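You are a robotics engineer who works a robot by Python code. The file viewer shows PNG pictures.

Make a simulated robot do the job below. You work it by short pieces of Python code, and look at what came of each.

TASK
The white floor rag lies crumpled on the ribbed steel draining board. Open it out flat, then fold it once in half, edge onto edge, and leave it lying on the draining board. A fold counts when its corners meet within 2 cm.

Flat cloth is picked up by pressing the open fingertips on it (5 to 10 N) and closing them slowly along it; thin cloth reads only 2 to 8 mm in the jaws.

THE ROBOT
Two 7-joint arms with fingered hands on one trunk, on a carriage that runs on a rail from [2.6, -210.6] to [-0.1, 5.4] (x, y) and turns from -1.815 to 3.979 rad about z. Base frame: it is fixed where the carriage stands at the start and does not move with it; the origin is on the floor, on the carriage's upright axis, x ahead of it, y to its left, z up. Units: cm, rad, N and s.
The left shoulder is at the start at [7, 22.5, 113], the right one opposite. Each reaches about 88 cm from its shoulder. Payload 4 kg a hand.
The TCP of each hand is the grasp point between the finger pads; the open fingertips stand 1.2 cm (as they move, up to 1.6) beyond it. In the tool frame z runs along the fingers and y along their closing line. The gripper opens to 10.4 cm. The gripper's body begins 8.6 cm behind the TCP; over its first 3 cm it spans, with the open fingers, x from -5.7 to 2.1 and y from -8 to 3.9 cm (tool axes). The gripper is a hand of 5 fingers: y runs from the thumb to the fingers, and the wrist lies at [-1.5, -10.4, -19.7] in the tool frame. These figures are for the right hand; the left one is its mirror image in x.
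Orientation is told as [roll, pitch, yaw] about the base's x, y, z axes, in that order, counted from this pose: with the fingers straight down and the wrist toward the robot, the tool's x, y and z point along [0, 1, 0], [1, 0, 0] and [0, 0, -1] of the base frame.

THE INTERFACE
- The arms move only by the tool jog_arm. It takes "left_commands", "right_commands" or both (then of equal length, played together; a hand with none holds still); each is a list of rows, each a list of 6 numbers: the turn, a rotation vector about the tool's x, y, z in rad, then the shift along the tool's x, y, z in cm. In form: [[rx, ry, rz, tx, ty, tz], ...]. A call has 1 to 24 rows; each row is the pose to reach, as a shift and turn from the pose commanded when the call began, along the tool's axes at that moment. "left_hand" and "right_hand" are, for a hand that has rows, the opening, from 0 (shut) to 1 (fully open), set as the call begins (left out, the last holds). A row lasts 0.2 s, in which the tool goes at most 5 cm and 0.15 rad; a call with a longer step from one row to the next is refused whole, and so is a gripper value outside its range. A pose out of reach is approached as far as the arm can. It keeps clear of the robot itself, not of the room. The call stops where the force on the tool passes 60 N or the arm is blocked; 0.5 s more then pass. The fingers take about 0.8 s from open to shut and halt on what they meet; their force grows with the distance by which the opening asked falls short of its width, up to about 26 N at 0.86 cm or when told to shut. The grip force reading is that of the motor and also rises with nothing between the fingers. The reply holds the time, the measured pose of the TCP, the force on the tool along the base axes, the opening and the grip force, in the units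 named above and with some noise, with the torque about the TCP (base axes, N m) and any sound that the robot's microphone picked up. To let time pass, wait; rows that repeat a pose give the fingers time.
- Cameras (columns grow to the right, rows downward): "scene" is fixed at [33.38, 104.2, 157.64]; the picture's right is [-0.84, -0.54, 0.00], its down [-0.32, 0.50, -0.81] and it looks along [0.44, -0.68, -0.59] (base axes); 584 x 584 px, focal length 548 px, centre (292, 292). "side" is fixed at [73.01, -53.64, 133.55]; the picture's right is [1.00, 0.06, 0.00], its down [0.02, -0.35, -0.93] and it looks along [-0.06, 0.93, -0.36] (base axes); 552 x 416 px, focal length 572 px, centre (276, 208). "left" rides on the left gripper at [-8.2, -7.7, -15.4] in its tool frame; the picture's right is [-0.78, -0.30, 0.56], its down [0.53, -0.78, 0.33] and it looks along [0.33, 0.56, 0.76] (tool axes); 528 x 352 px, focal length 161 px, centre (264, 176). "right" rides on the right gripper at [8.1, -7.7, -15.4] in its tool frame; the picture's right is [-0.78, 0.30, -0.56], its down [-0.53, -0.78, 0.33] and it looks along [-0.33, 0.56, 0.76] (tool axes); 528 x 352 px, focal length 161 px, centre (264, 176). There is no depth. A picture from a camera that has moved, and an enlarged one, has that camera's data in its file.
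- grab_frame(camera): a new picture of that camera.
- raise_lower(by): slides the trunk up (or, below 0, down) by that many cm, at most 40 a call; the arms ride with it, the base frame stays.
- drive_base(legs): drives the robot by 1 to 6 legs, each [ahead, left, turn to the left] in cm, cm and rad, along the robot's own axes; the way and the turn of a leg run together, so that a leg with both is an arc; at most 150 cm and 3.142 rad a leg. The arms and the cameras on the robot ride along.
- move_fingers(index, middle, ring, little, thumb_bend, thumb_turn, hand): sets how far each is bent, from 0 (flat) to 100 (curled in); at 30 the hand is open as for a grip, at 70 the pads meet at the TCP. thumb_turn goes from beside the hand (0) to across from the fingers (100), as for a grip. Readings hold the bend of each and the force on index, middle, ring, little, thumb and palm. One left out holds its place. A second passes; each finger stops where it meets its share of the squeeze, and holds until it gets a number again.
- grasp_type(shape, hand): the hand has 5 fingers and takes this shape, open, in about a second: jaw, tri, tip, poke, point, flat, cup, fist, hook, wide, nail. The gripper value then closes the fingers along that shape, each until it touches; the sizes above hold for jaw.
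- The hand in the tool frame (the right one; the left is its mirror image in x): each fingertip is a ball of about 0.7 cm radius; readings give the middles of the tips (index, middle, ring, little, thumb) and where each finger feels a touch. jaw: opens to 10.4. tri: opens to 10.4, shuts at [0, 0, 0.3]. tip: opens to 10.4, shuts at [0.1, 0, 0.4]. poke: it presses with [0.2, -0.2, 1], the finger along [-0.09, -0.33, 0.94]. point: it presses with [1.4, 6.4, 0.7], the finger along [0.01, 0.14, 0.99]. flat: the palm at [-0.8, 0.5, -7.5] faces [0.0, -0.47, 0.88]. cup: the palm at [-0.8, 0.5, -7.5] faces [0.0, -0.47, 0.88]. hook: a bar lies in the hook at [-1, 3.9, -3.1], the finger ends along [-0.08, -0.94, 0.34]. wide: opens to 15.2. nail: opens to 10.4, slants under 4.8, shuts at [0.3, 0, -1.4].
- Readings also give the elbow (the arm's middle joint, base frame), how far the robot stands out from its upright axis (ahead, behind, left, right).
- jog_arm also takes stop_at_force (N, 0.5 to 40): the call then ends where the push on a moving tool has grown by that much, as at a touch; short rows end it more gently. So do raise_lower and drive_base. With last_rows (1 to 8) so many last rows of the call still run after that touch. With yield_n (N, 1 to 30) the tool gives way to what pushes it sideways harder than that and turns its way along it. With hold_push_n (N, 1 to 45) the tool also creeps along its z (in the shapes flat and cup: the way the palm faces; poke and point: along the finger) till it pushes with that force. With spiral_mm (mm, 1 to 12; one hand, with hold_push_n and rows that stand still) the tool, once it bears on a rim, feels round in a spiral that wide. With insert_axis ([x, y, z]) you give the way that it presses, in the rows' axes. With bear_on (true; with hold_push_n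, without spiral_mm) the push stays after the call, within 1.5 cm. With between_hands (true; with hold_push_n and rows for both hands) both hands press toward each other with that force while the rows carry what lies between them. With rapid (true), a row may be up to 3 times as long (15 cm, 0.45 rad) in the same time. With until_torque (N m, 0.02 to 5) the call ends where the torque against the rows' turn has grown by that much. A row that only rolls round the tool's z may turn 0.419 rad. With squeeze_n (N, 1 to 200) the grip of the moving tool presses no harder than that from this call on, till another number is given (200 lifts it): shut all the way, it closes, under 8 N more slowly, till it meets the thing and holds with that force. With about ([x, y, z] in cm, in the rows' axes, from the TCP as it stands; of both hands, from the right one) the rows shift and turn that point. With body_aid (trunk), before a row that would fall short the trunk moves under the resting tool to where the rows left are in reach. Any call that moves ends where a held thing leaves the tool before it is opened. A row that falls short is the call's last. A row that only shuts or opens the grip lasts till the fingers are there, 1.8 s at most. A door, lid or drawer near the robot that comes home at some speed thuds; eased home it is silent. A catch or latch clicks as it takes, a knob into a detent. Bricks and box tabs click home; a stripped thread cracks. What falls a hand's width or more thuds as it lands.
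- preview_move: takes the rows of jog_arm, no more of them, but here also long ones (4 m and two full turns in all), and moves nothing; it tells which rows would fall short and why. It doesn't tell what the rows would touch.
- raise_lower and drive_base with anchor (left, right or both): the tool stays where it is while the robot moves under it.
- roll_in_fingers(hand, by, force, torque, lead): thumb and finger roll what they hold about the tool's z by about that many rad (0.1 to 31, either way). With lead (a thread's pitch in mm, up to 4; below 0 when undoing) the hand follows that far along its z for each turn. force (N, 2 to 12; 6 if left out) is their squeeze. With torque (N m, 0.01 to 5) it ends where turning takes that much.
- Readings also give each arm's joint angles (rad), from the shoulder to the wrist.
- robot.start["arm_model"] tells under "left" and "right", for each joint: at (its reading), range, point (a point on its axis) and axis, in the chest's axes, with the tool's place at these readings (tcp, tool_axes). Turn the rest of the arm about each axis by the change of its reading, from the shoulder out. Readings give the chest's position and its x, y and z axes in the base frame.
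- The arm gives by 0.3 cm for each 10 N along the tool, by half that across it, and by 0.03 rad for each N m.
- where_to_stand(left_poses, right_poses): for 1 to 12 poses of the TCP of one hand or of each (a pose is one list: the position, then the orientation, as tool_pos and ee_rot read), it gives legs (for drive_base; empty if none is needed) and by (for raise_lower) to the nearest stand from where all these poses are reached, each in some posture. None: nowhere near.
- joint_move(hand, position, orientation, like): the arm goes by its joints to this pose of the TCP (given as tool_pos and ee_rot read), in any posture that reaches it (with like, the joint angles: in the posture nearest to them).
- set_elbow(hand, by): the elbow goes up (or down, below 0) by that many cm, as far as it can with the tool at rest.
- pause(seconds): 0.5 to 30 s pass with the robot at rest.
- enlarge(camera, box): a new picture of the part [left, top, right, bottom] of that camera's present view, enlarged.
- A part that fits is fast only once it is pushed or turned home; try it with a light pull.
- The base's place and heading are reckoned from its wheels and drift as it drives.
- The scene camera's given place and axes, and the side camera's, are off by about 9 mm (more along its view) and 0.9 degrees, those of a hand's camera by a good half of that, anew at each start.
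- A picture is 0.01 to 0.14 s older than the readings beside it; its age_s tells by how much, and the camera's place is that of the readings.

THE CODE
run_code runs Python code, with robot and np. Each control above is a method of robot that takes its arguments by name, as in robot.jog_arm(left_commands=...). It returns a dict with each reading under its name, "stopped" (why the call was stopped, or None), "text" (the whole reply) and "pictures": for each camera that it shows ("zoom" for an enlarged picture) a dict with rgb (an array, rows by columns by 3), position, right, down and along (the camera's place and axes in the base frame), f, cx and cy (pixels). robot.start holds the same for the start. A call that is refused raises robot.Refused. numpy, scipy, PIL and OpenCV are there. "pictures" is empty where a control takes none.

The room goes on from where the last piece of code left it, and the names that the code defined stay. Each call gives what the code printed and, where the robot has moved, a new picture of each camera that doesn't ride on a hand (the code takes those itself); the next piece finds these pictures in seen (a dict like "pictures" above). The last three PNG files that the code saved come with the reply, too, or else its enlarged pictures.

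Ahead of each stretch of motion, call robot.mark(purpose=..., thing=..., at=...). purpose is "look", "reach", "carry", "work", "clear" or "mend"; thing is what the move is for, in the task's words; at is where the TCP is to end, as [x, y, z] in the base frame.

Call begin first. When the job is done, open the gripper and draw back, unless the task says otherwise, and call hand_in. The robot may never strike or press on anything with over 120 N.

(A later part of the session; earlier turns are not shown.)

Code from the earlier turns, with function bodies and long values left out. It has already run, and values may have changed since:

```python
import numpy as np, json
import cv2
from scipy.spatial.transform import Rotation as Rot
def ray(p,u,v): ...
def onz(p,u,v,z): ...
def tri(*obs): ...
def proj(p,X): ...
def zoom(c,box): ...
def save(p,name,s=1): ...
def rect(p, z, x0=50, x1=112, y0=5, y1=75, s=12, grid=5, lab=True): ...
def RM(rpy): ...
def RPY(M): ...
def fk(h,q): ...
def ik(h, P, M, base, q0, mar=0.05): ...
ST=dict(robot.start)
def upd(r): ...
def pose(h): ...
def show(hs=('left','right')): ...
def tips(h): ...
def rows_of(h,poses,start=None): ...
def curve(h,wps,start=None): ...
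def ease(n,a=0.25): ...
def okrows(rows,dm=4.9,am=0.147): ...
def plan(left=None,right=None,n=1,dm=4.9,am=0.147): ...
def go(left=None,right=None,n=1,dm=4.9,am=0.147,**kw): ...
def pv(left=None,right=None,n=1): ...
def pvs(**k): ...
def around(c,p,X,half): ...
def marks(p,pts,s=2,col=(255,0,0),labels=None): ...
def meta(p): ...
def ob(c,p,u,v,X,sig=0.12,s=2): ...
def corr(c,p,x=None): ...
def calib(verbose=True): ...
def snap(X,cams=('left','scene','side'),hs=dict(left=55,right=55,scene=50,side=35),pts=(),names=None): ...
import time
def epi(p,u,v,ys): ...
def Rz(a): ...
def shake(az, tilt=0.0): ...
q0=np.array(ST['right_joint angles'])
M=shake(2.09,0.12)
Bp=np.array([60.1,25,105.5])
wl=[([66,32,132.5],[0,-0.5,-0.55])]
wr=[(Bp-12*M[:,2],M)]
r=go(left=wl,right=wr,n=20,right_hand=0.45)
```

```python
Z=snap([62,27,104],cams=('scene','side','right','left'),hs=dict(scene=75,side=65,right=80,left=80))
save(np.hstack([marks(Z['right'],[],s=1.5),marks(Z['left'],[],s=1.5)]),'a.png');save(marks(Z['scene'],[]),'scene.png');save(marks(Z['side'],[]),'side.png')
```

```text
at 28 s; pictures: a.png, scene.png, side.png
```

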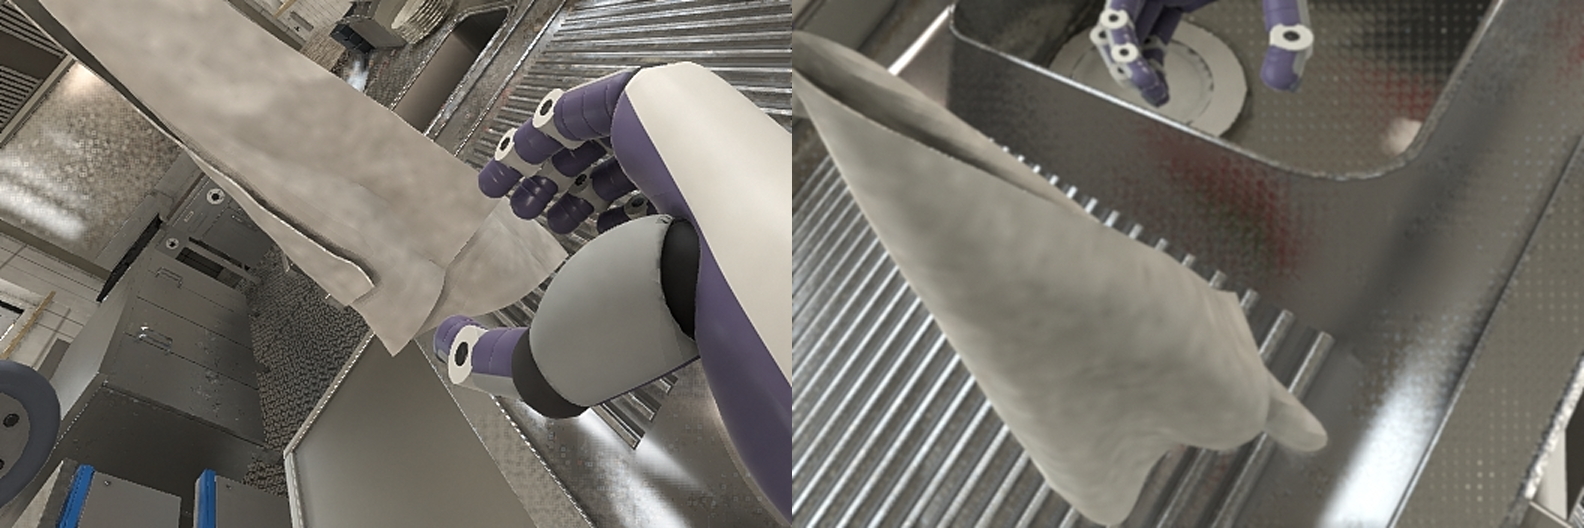

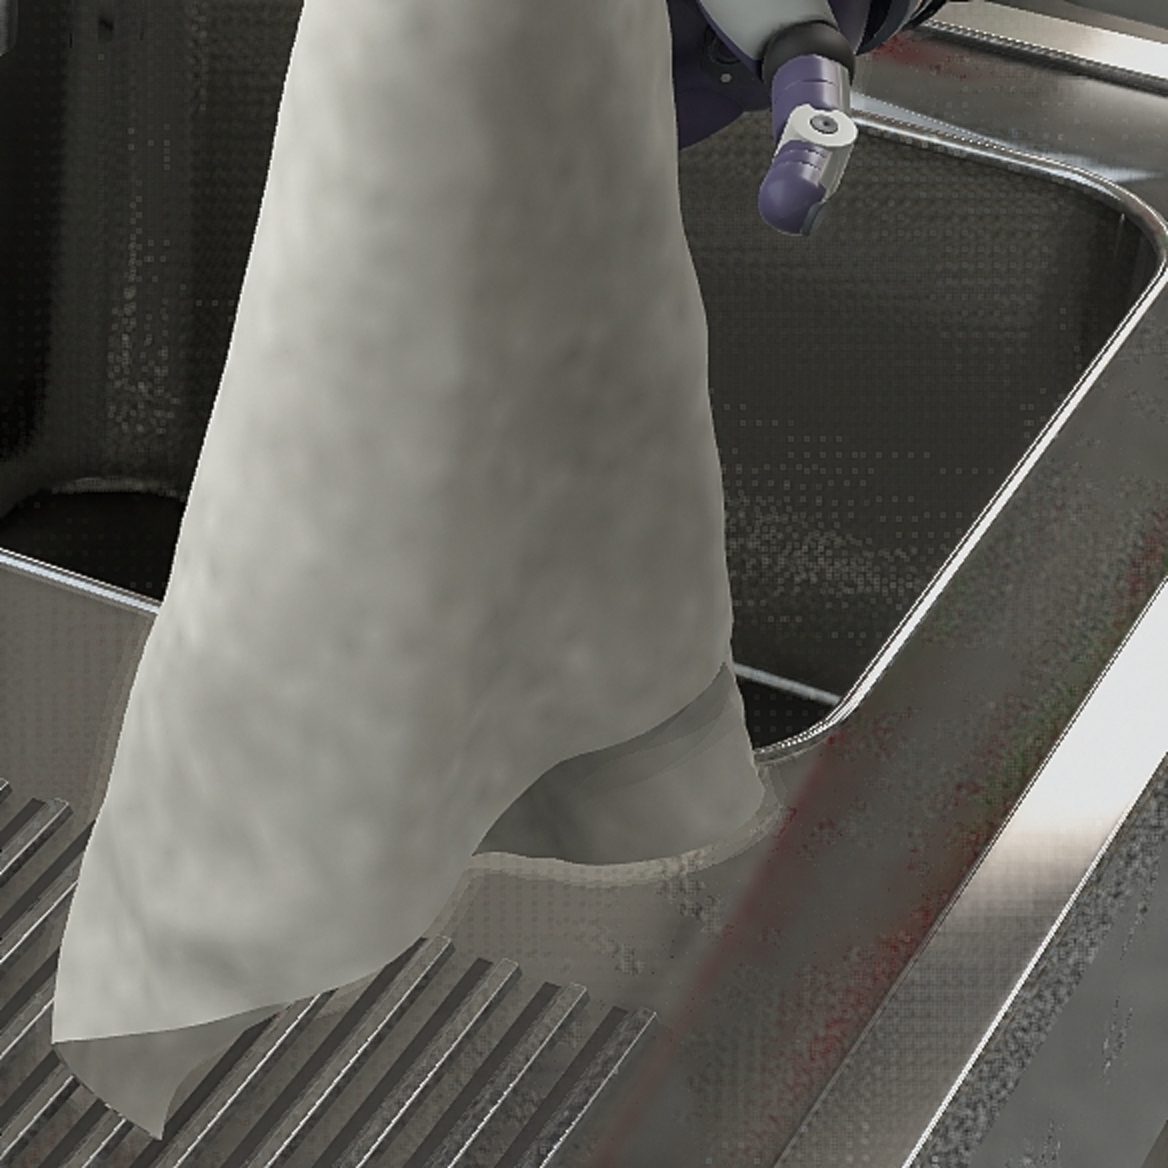

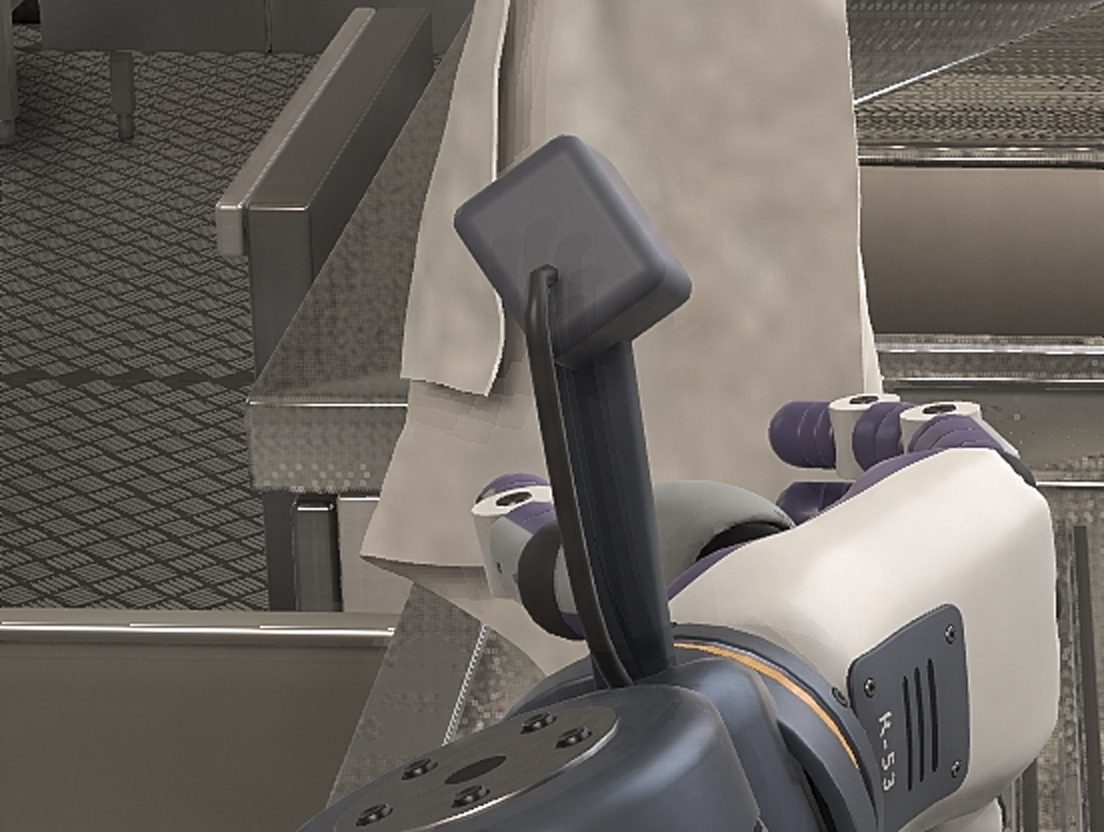

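```python
def still(box=(190,130,300,260),n=12):
    prev=None
    for i in range(n):
        im=cv2.GaussianBlur(zoom('side',box)['rgb'].astype(np.float32).mean(2),(0,0),2)
        if prev is not None:
            d=(np.abs(im-prev)>12).mean()
            if d<2e-4: print('still after',i);return
        prev=im;time.sleep(0.4)
    print('still moving',d)
still()
Z=snap([61,26,105],cams=('scene','side','right','left'),hs=dict(scene=50,side=45,right=45,left=50))
save(np.hstack([marks(Z['right'],[],s=1.5),marks(Z['left'],[],s=1.5)]),'a.png');save(marks(Z['scene'],[]),'scene.png');save(marks(Z['side'],[]),'side.png')
```

```text
still after 1
at 28 s; pictures: a.png, scene.png, side.png
```

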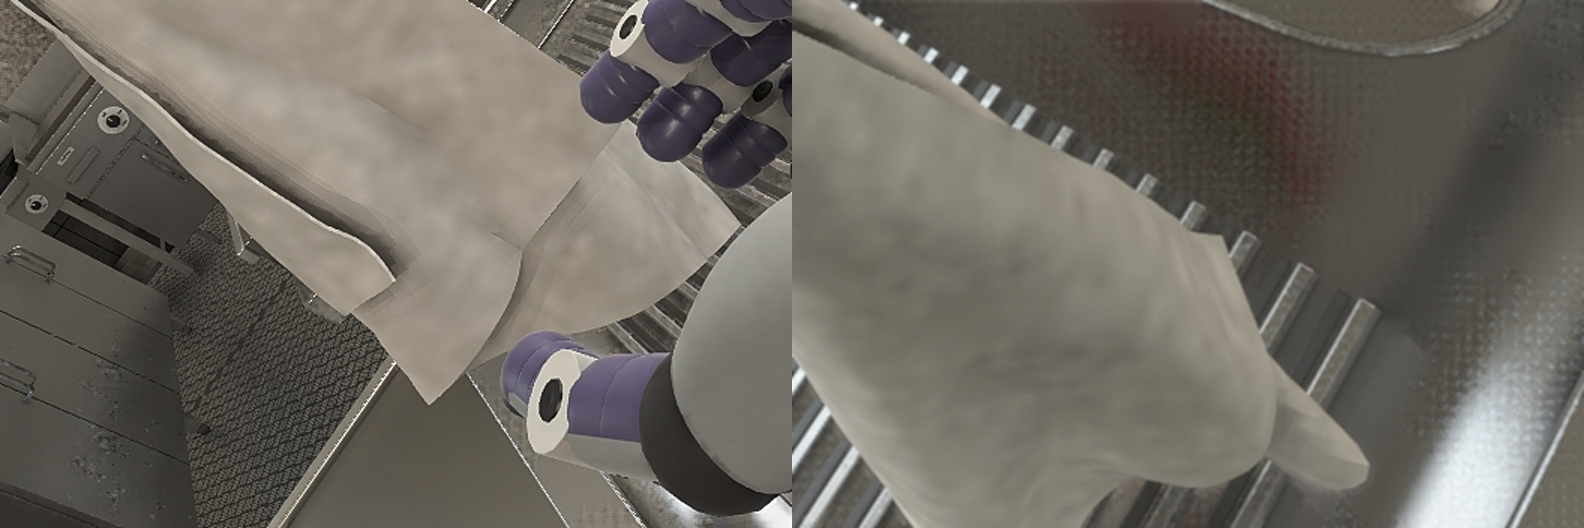

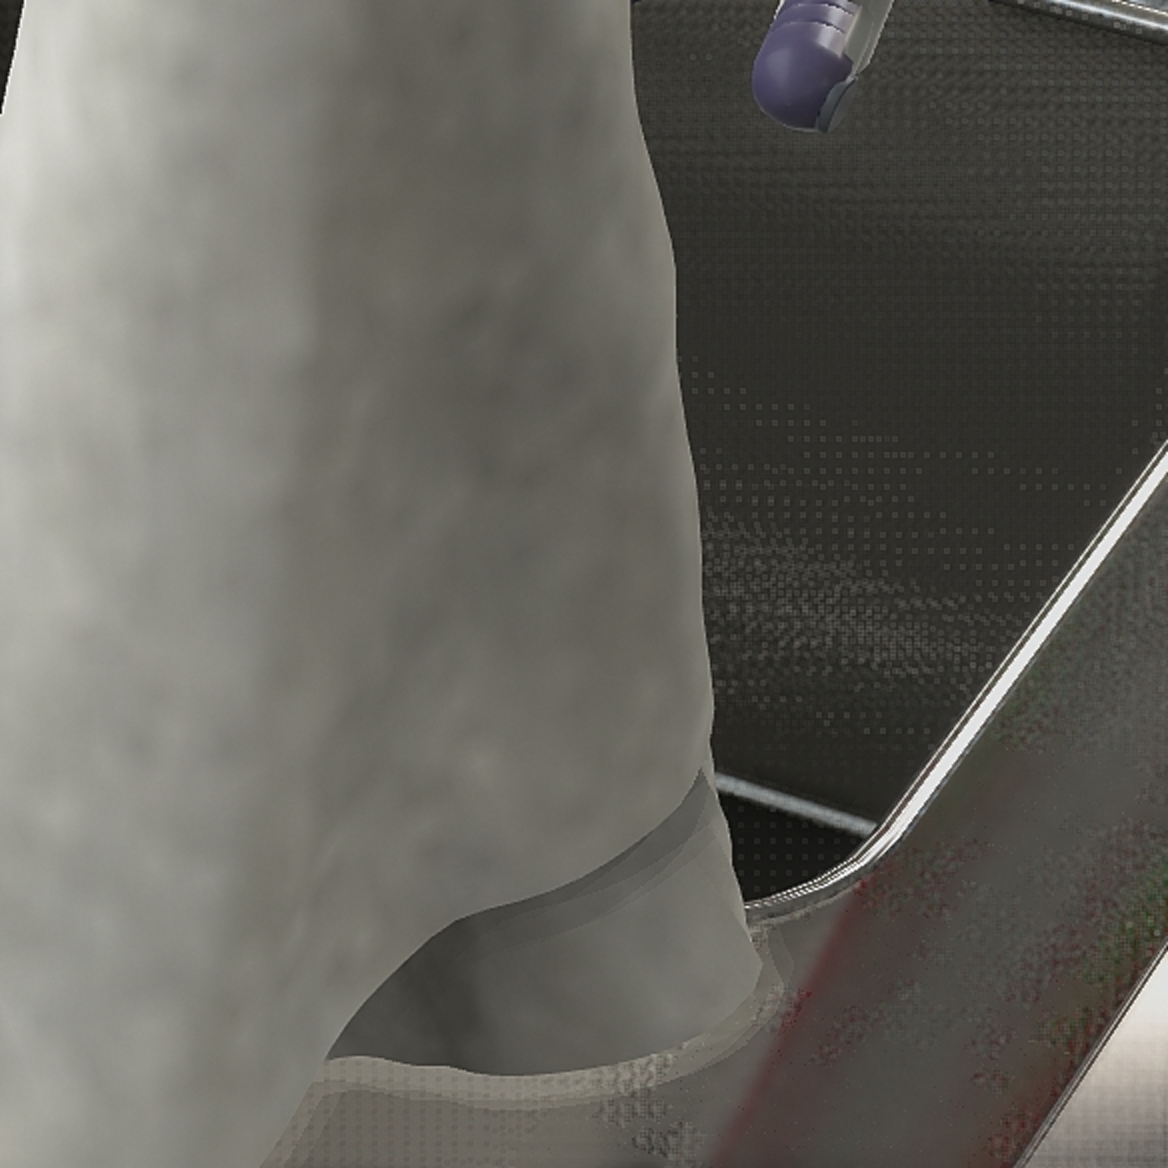

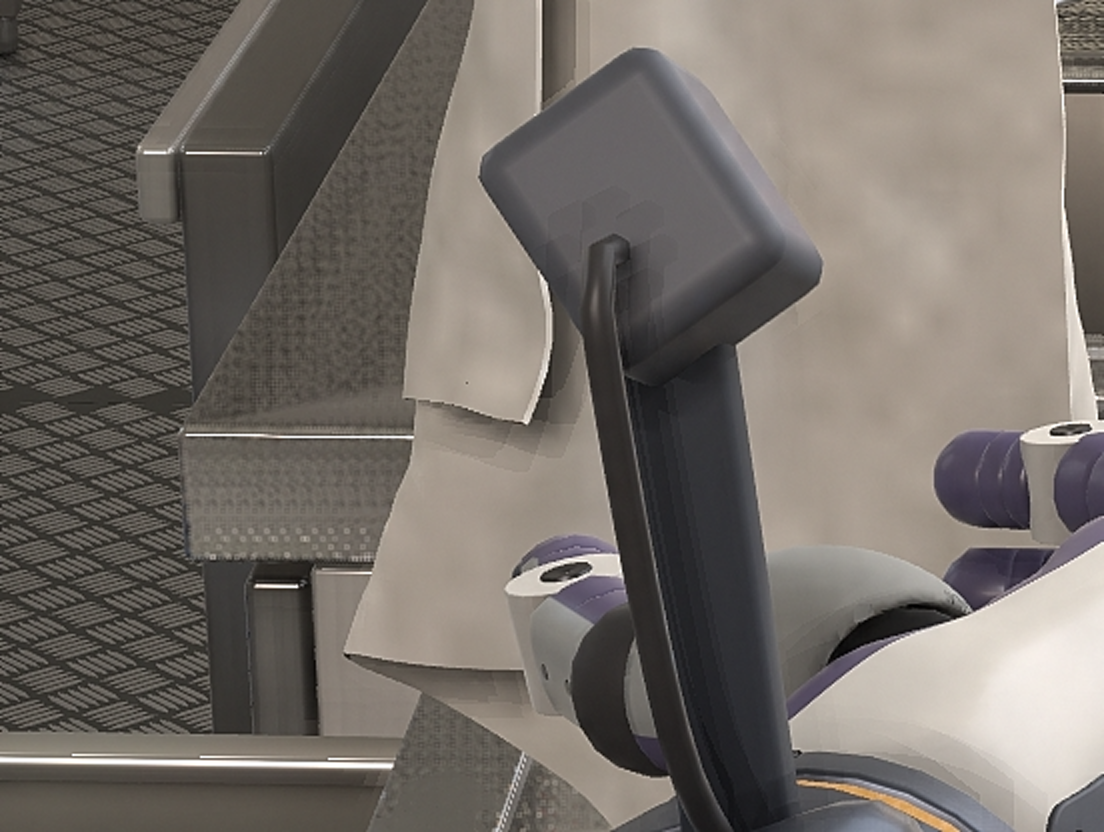

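```python
sd,sc,rr,ll=Z['side'],Z['scene'],Z['right'],Z['left']
B,e=tri((sd,527/2,424/2),(rr,395/1.5,280/1.5),(ll,432/1.5,236/1.5));print('B',B,e)
print('pleat tip',tri((sd,345/2,654/2),(rr,430/1.5,404/1.5),(sc,762/2,965/2)))
def curve3(pa,ptsa,sa,pb,ptsb,sb):
    # for each point in a, closest approach to polyline in b
    ptsb=np.array(ptsb,float);dense=np.vstack([np.linspace(ptsb[i],ptsb[i+1],40) for i in range(len(ptsb)-1)])
    for u,v in ptsa:
        best=min((tri((pa,u/sa,v/sa),(pb,x/sb,y/sb)) for x,y in dense),key=lambda t:t[1][0]);print('  ',(u,v),*best)
print('side hem');curve3(rr,[(383,257),(360,238),(335,230),(290,200),(230,160),(150,107)],1.5,ll,[(432,236),(395,230),(370,212),(330,185),(280,160),(220,122),(130,75)],1.5)
print('side hem2');curve3(sd,[(543,380),(551,320),(541,100),(541,10)],2,rr,[(395,280),(383,257),(360,238),(335,230),(290,200),(230,160),(150,107),(80,55)],1.5)
print('bottom hem');curve3(sd,[(500,417),(460,406),(430,401),(405,399)],2,ll,[(432,236),(440,262),(455,300),(470,335),(485,365),(483,410),(475,450),(440,482),(380,485)],1.5)
print('pleat lower hem');curve3(sd,[(400,663),(460,669),(520,671)],2,rr,[(430,404),(465,370),(495,330),(515,285),(523,250),(560,200),(620,125)],1.5)
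save(np.hstack([rect(ll,106,52,72,18,38,s=28,grid=1),rect(ll,98,52,72,18,38,s=28,grid=1)]),'a.png')
```

```text
B [ 60.72  24.8  105.4 ] [0.02, 0.08, 0.08]
pleat tip (array([ 57.21,  27.36, 100.45]), [0.07, 0.11, 0.06])
side hem
   (383, 257) [ 61.09  25.28 105.99] [0.0, 0.0]
   (360, 238) [ 61.18  25.51 106.85] [0.0, 0.0]
   (335, 230) [ 60.98  25.65 107.58] [0.0, 0.0]
   (290, 200) [ 61.    25.93 109.15] [0.0, 0.0]
   (230, 160) [ 61.03  26.31 111.17] [0.0, 0.0]
   (150, 107) [ 61.03  26.93 113.71] [0.01, 0.01]
side hem2
   (543, 380) [ 60.24  29.85 104.38] [0.0, 0.0]
   (551, 320) [ 60.73  27.69 106.15] [0.0, 0.0]
   (541, 100) [ 60.52  28.76 109.51] [0.01, 0.01]
   (541, 10) [ 60.51  29.17 110.9 ] [0.0, 0.0]
bottom hem
   (500, 417) [ 60.23  25.32 105.3 ] [0.0, 0.0]
   (460, 406) [ 59.45  26.19 105.17] [0.0, 0.0]
   (430, 401) [ 58.87  26.79 105.04] [0.0, 0.0]
   (405, 399) [ 58.23  28.12 104.6 ] [0.01, 0.01]
pleat lower hem
   (400, 663) [ 58.    27.83 100.05] [0.0, 0.0]
   (460, 669) [ 59.08  27.29 100.19] [0.01, 0.01]
   (520, 671) [ 60.09  27.13 100.25] [0.01, 0.01]
at 28 s; pictures: a.png
```

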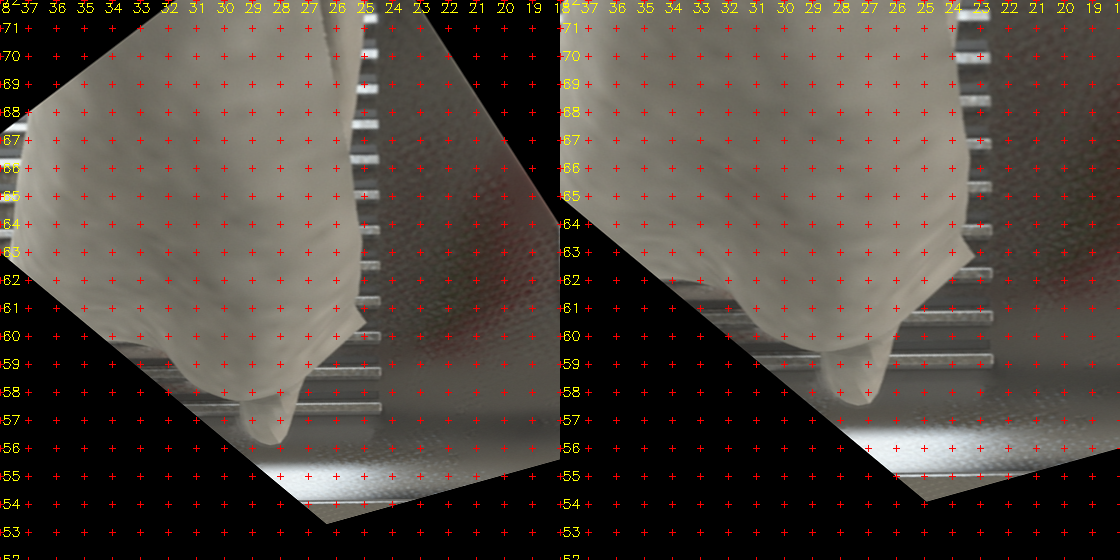

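```python
M=shake(2.05,0.12);G=np.array([60.25,26.15,106.95])
wr=[(G-4*M[:,2],M),(G,M)]
print(pvs(right=wr,n=7))
robot.mark(purpose='reach',thing='white floor rag',at=list(G))
r=go(right=wr,n=7,right_hand=0.33);show(['right'])
still()
Z=snap(G,cams=('right','left'),hs=dict(right=40,left=35))
```

```text
(7, 'every row is in reach')
t 30.2 stopped None base [-0.07, -0.29, 0.002] chest [0.1, -0.01, 112.83]
right [60.26, 26.22, 106.86] [1.452, 0.0, 0.479] F [-0.4, -0.2, 0.5] w 3.4 gf 0.0 ff [0.1, 0.1, 0.1, 0.0, 0.1, 0.0] q [1.183, -0.044, -1.005, 1.031, -1.194, 0.621, -2.63] el [38.65, -19.23, 101.06]
still moving 0.017972233835005576
at 38 s; pictures: scene, side, right.png, left.png
```

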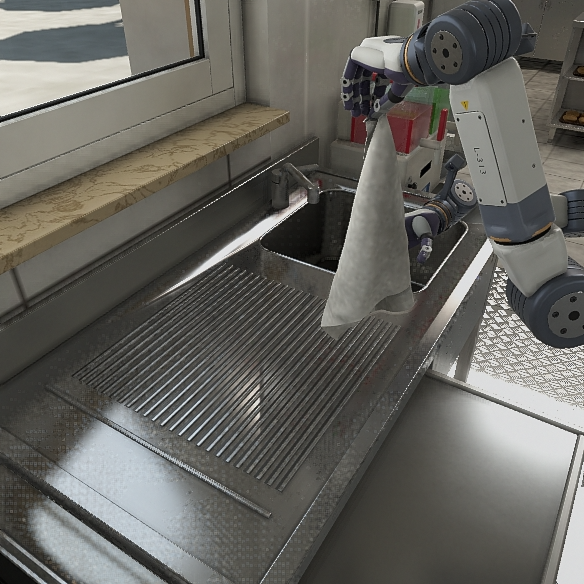

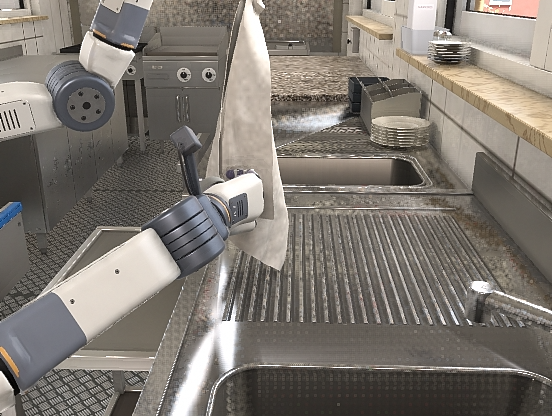

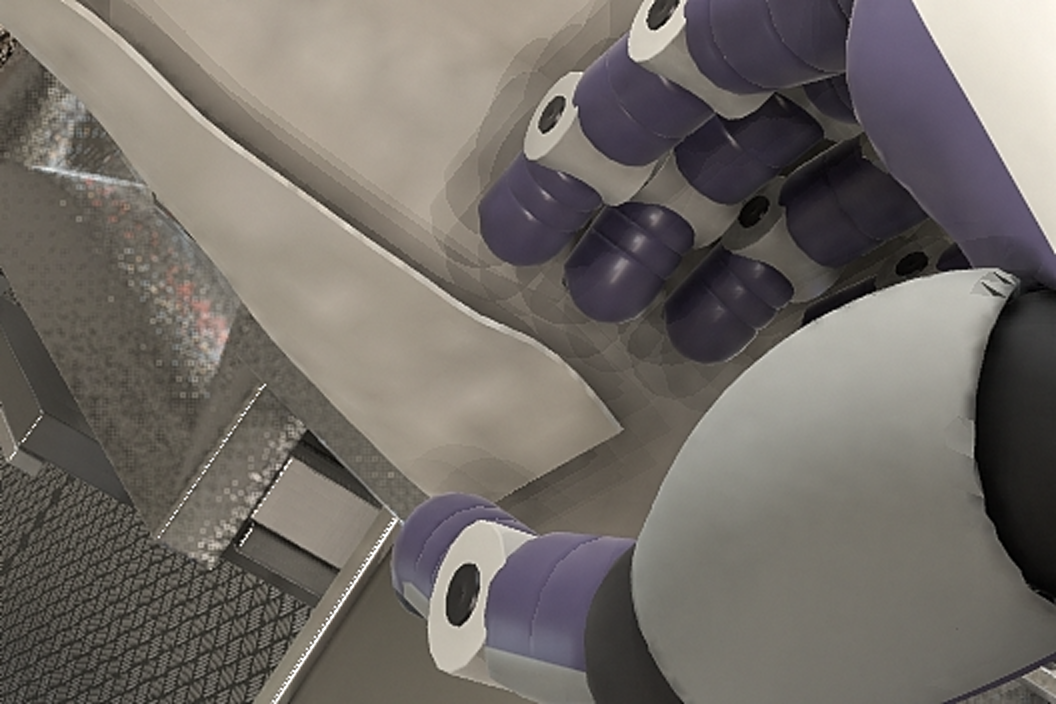

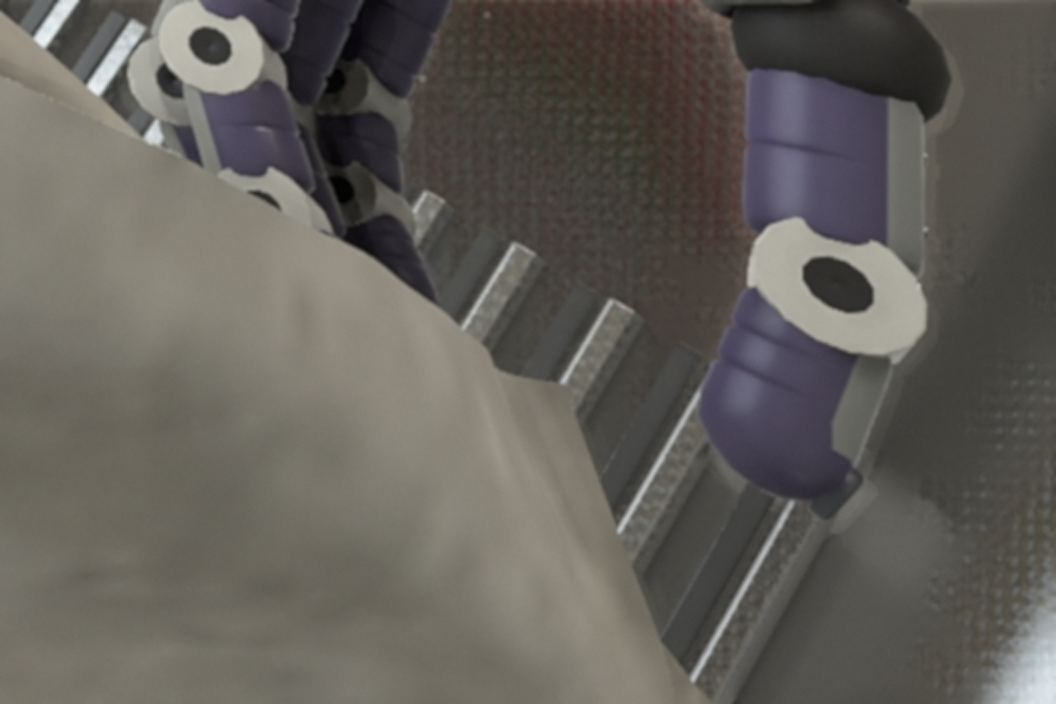

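```python
rr,ll=Z['right'],Z['left']
B,e=tri((rr,623/2,428/2),(ll,567/2,384/2));P,M=pose('right');print(B,e,M.T@(B-P))
B2,e=tri((rr,540/2,345/2),(ll,490/2,355/2));print(B2,e,M.T@(B2-P))
Z=snap(G,cams=('right','left'),hs=dict(right=40,left=35))
```

```text
[ 60.23  25.86 105.34] [0.03, 0.03] [-1.55 -0.19 -0.13]
[ 60.59  26.41 106.86] [0.11, 0.11] [0.   0.38 0.02]
at 43 s; pictures: right.png, left.png
```

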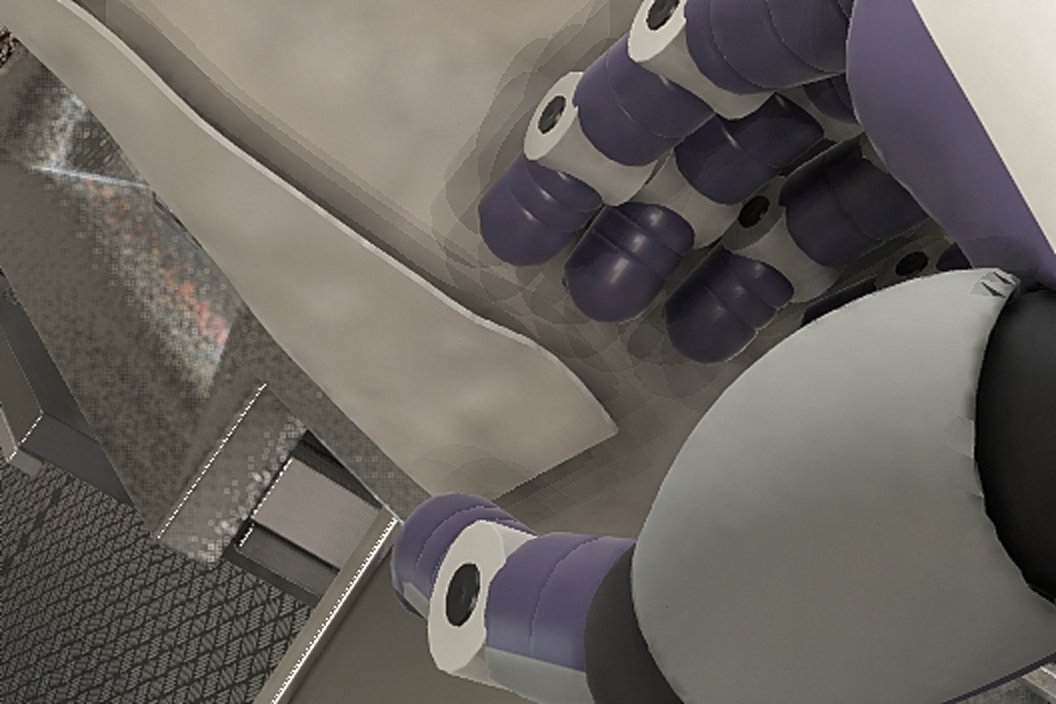

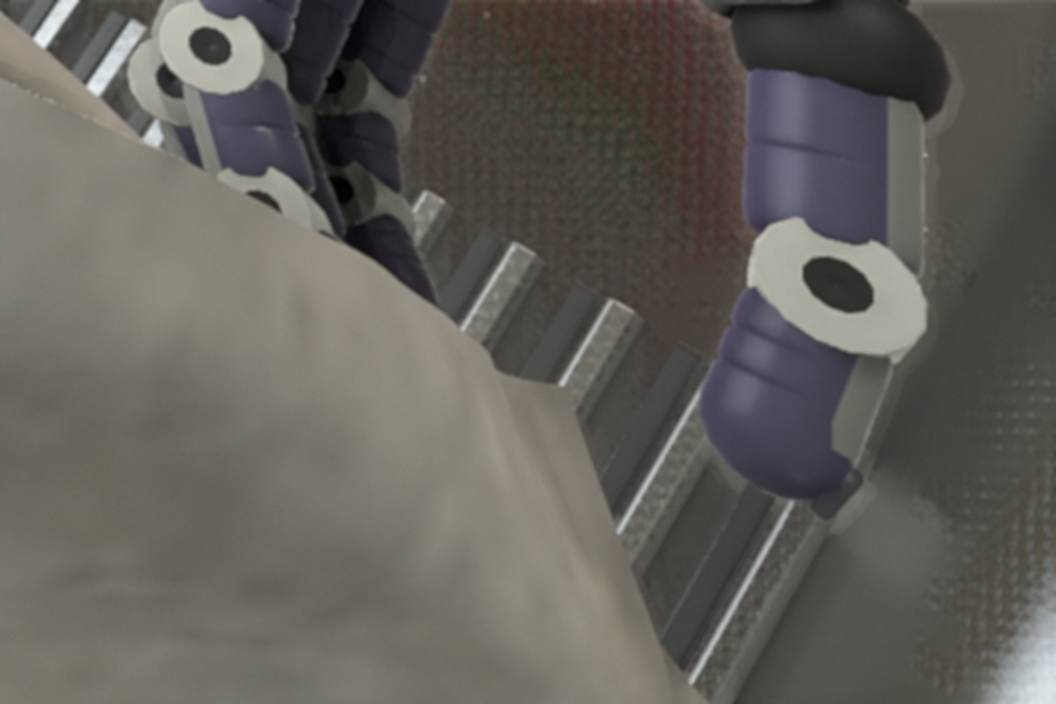

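```python
robot.mark(purpose='reach',thing='white floor rag',at=[59.8,26.2,106.85])
rows=[[0,0,0,0,-0.2,0.1],[0,0,0,0,-0.4,0.2],[0,0,0,0,-0.4,0.2],[0,0,0,0,-0.4,0.2]]
r=upd(robot.jog_arm(right_commands=rows,right_hand=0.1));show(['right'])
Z=snap(G,cams=('right','left'),hs=dict(right=40,left=35))
```

```text
t 44.1 stopped None base [-0.07, -0.29, 0.002] chest [-0.0, -0.03, 113.08]
right [59.76, 25.95, 106.94] [1.452, 0.0, 0.479] F [1.3, 0.3, -0.4] w 1.23 gf 0.1 ff [0.0, 0.0, 0.0, 0.0, 0.1, 0.1] q [1.194, -0.021, -1.054, 1.059, -1.152, 0.586, -2.627] el [38.86, -20.08, 101.52]
at 45 s; pictures: scene, side, right.png, left.png
```

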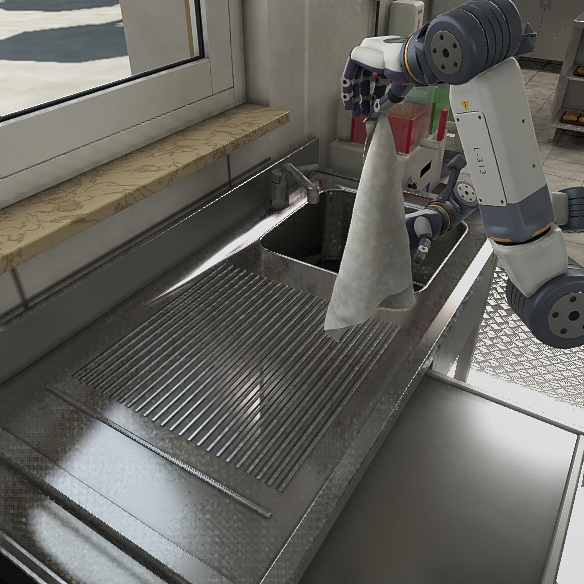

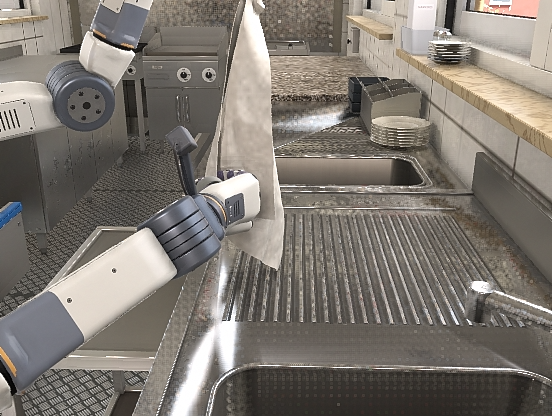

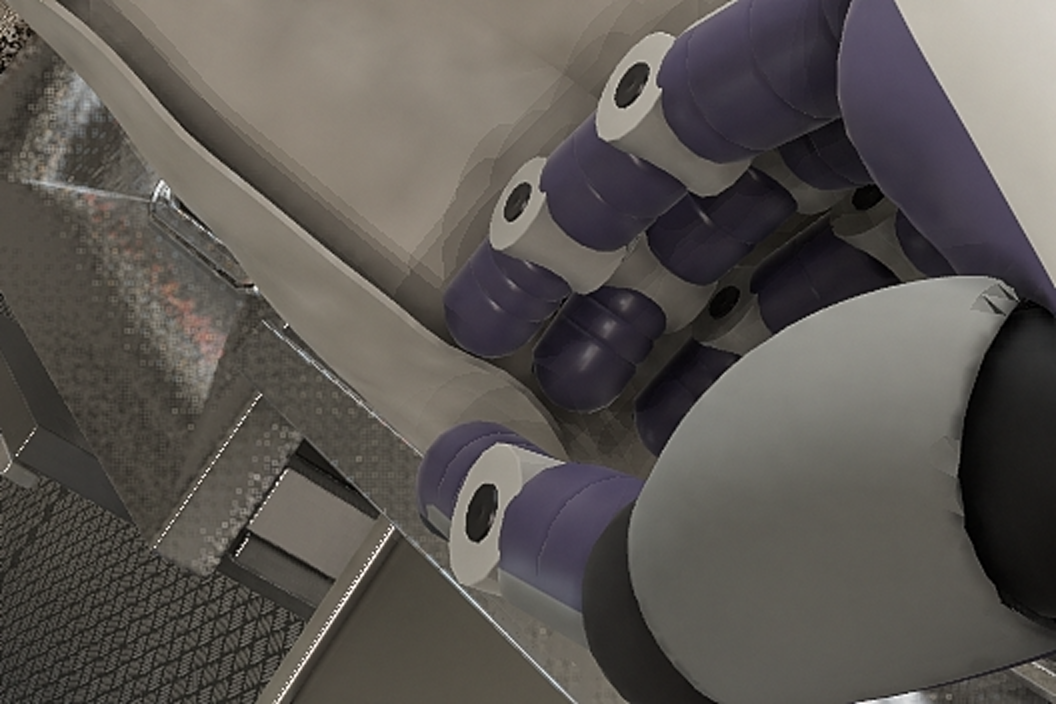

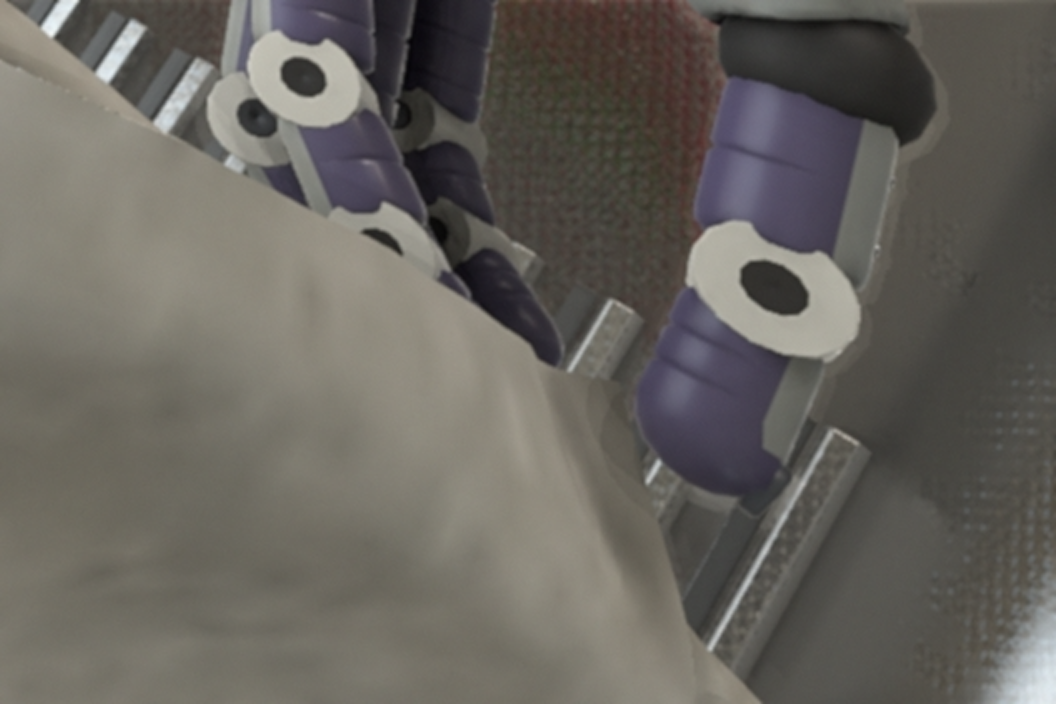

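```python
Z=snap(pose('right')[0],cams=('right','left','scene'),hs=dict(right=30,left=30,scene=49))
rr,ll=Z['right'],Z['left'];P,M=pose('right')
pts=[];lab=[]
for x in (-1.5,0,1.5):
    for z in (-1,0,1): pts.append(P+M@[x,0,z]);lab.append('%g,%g'%(x,z))
save(marks(rr,pts,labels=lab),'right.png');save(marks(ll,pts,labels=lab),'left.png');save(marks(Z['scene'],pts,labels=lab),'scene.png')
```

```text
at 51 s; pictures: right.png, left.png, scene.png
```

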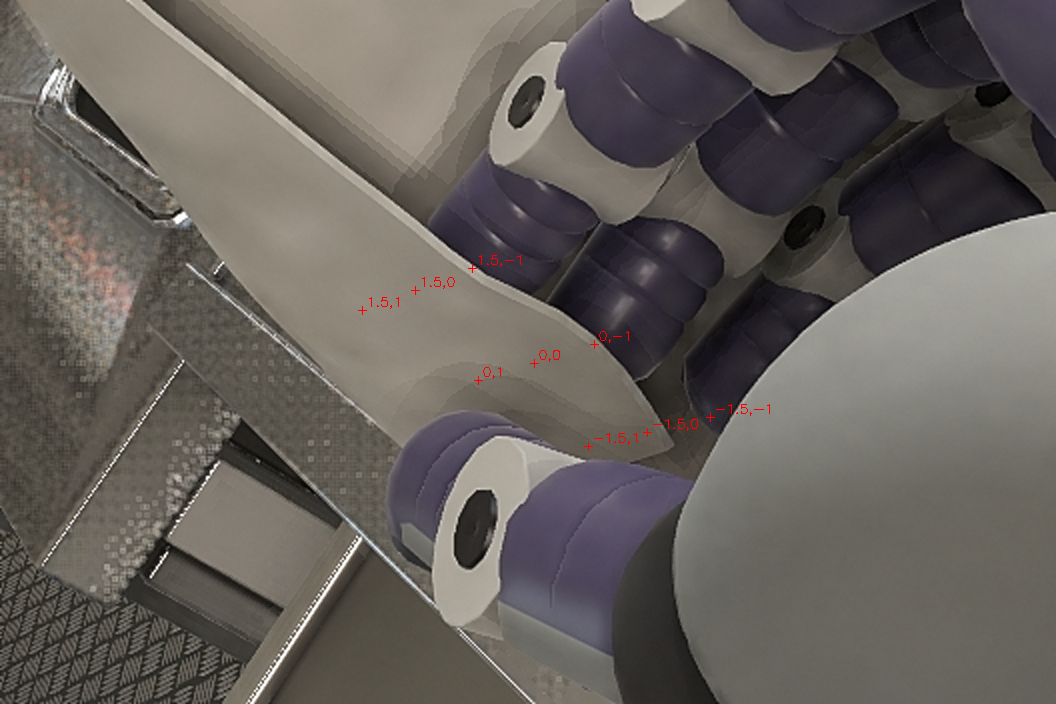

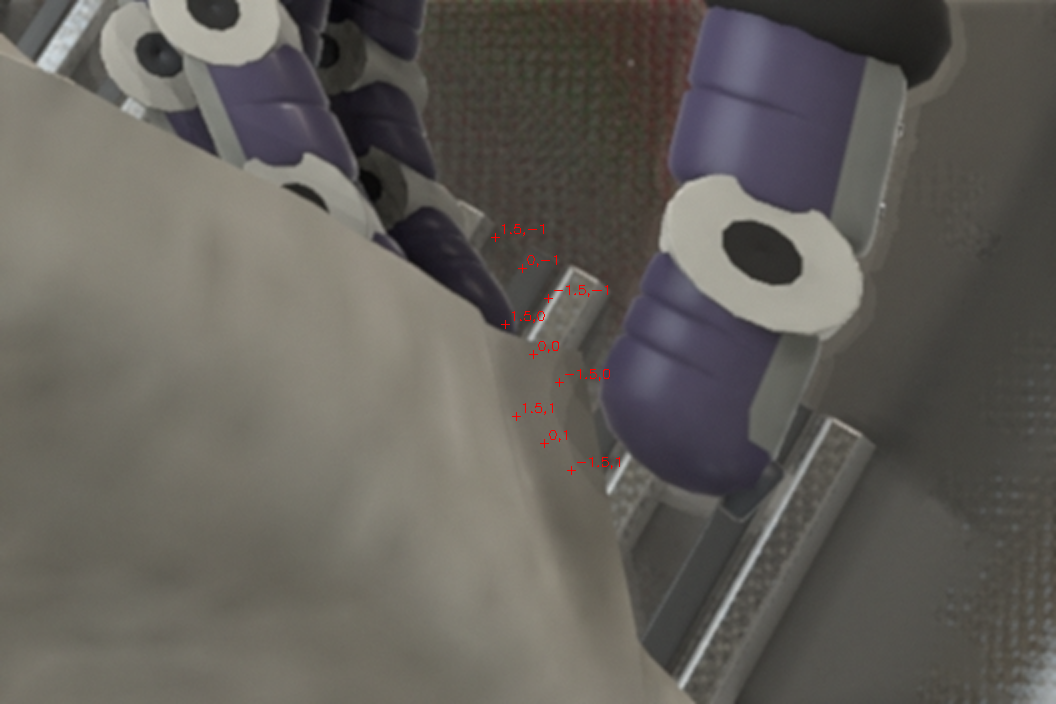

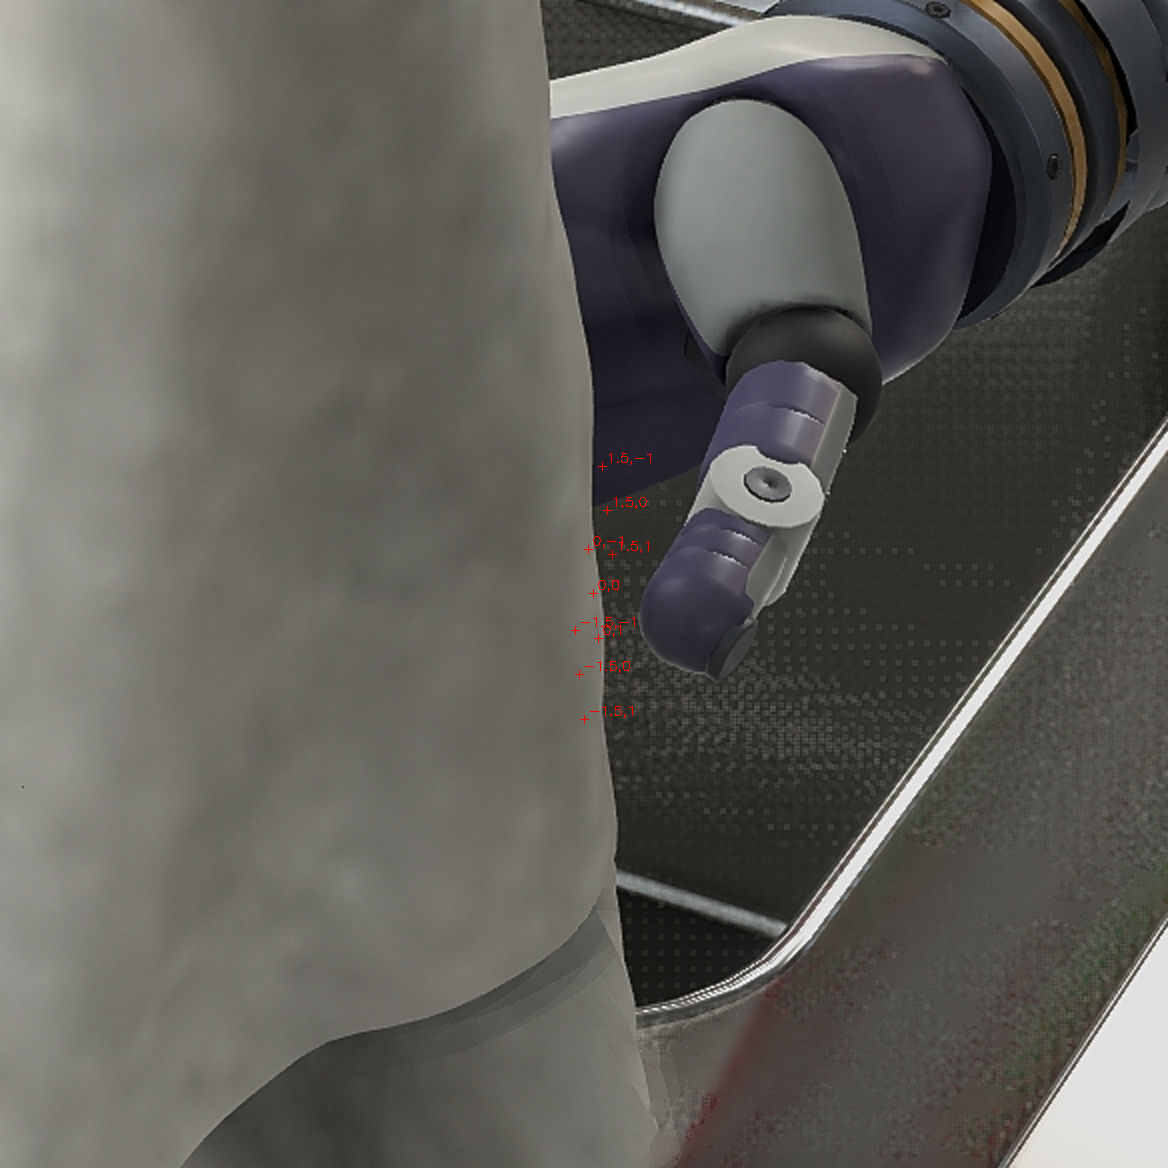

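```python
robot.mark(purpose='reach',thing='white floor rag',at=[59.7,26.1,106.9])
r=upd(robot.jog_arm(right_commands=[[0,0,0,0,0,0.15],[0,0,0,0,0,0.25],[0,0,0,0,0,0.25],[0,0,0,0,0,0.25]],right_hand=0));show(['right']);print(ST['right_fingertips'])
Z=snap(pose('right')[0],cams=('right','left'),hs=dict(right=30,left=30,scene=49))
```

```text
t 52.1 stopped None base [-0.07, -0.29, 0.002] chest [-0.0, -0.03, 113.08]
right [59.56, 26.27, 106.92] [1.452, 0.0, 0.479] F [0.3, -0.3, 0.3] w 0.01 gf 25.6 ff [0.1, 0.0, 0.1, 0.1, 0.0, 0.0] q [1.196, -0.024, -1.058, 1.061, -1.155, 0.581, -2.623] el [38.67, -19.7, 101.75]
[[0.58, 0.3, 0.38], [-1.29, 0.28, 0.53], [-2.74, -0.03, 0.0], [-4.25, 0.09, -1.13], [-0.05, -0.59, 0.22]]
at 53 s; pictures: scene, side, right.png, left.png
```

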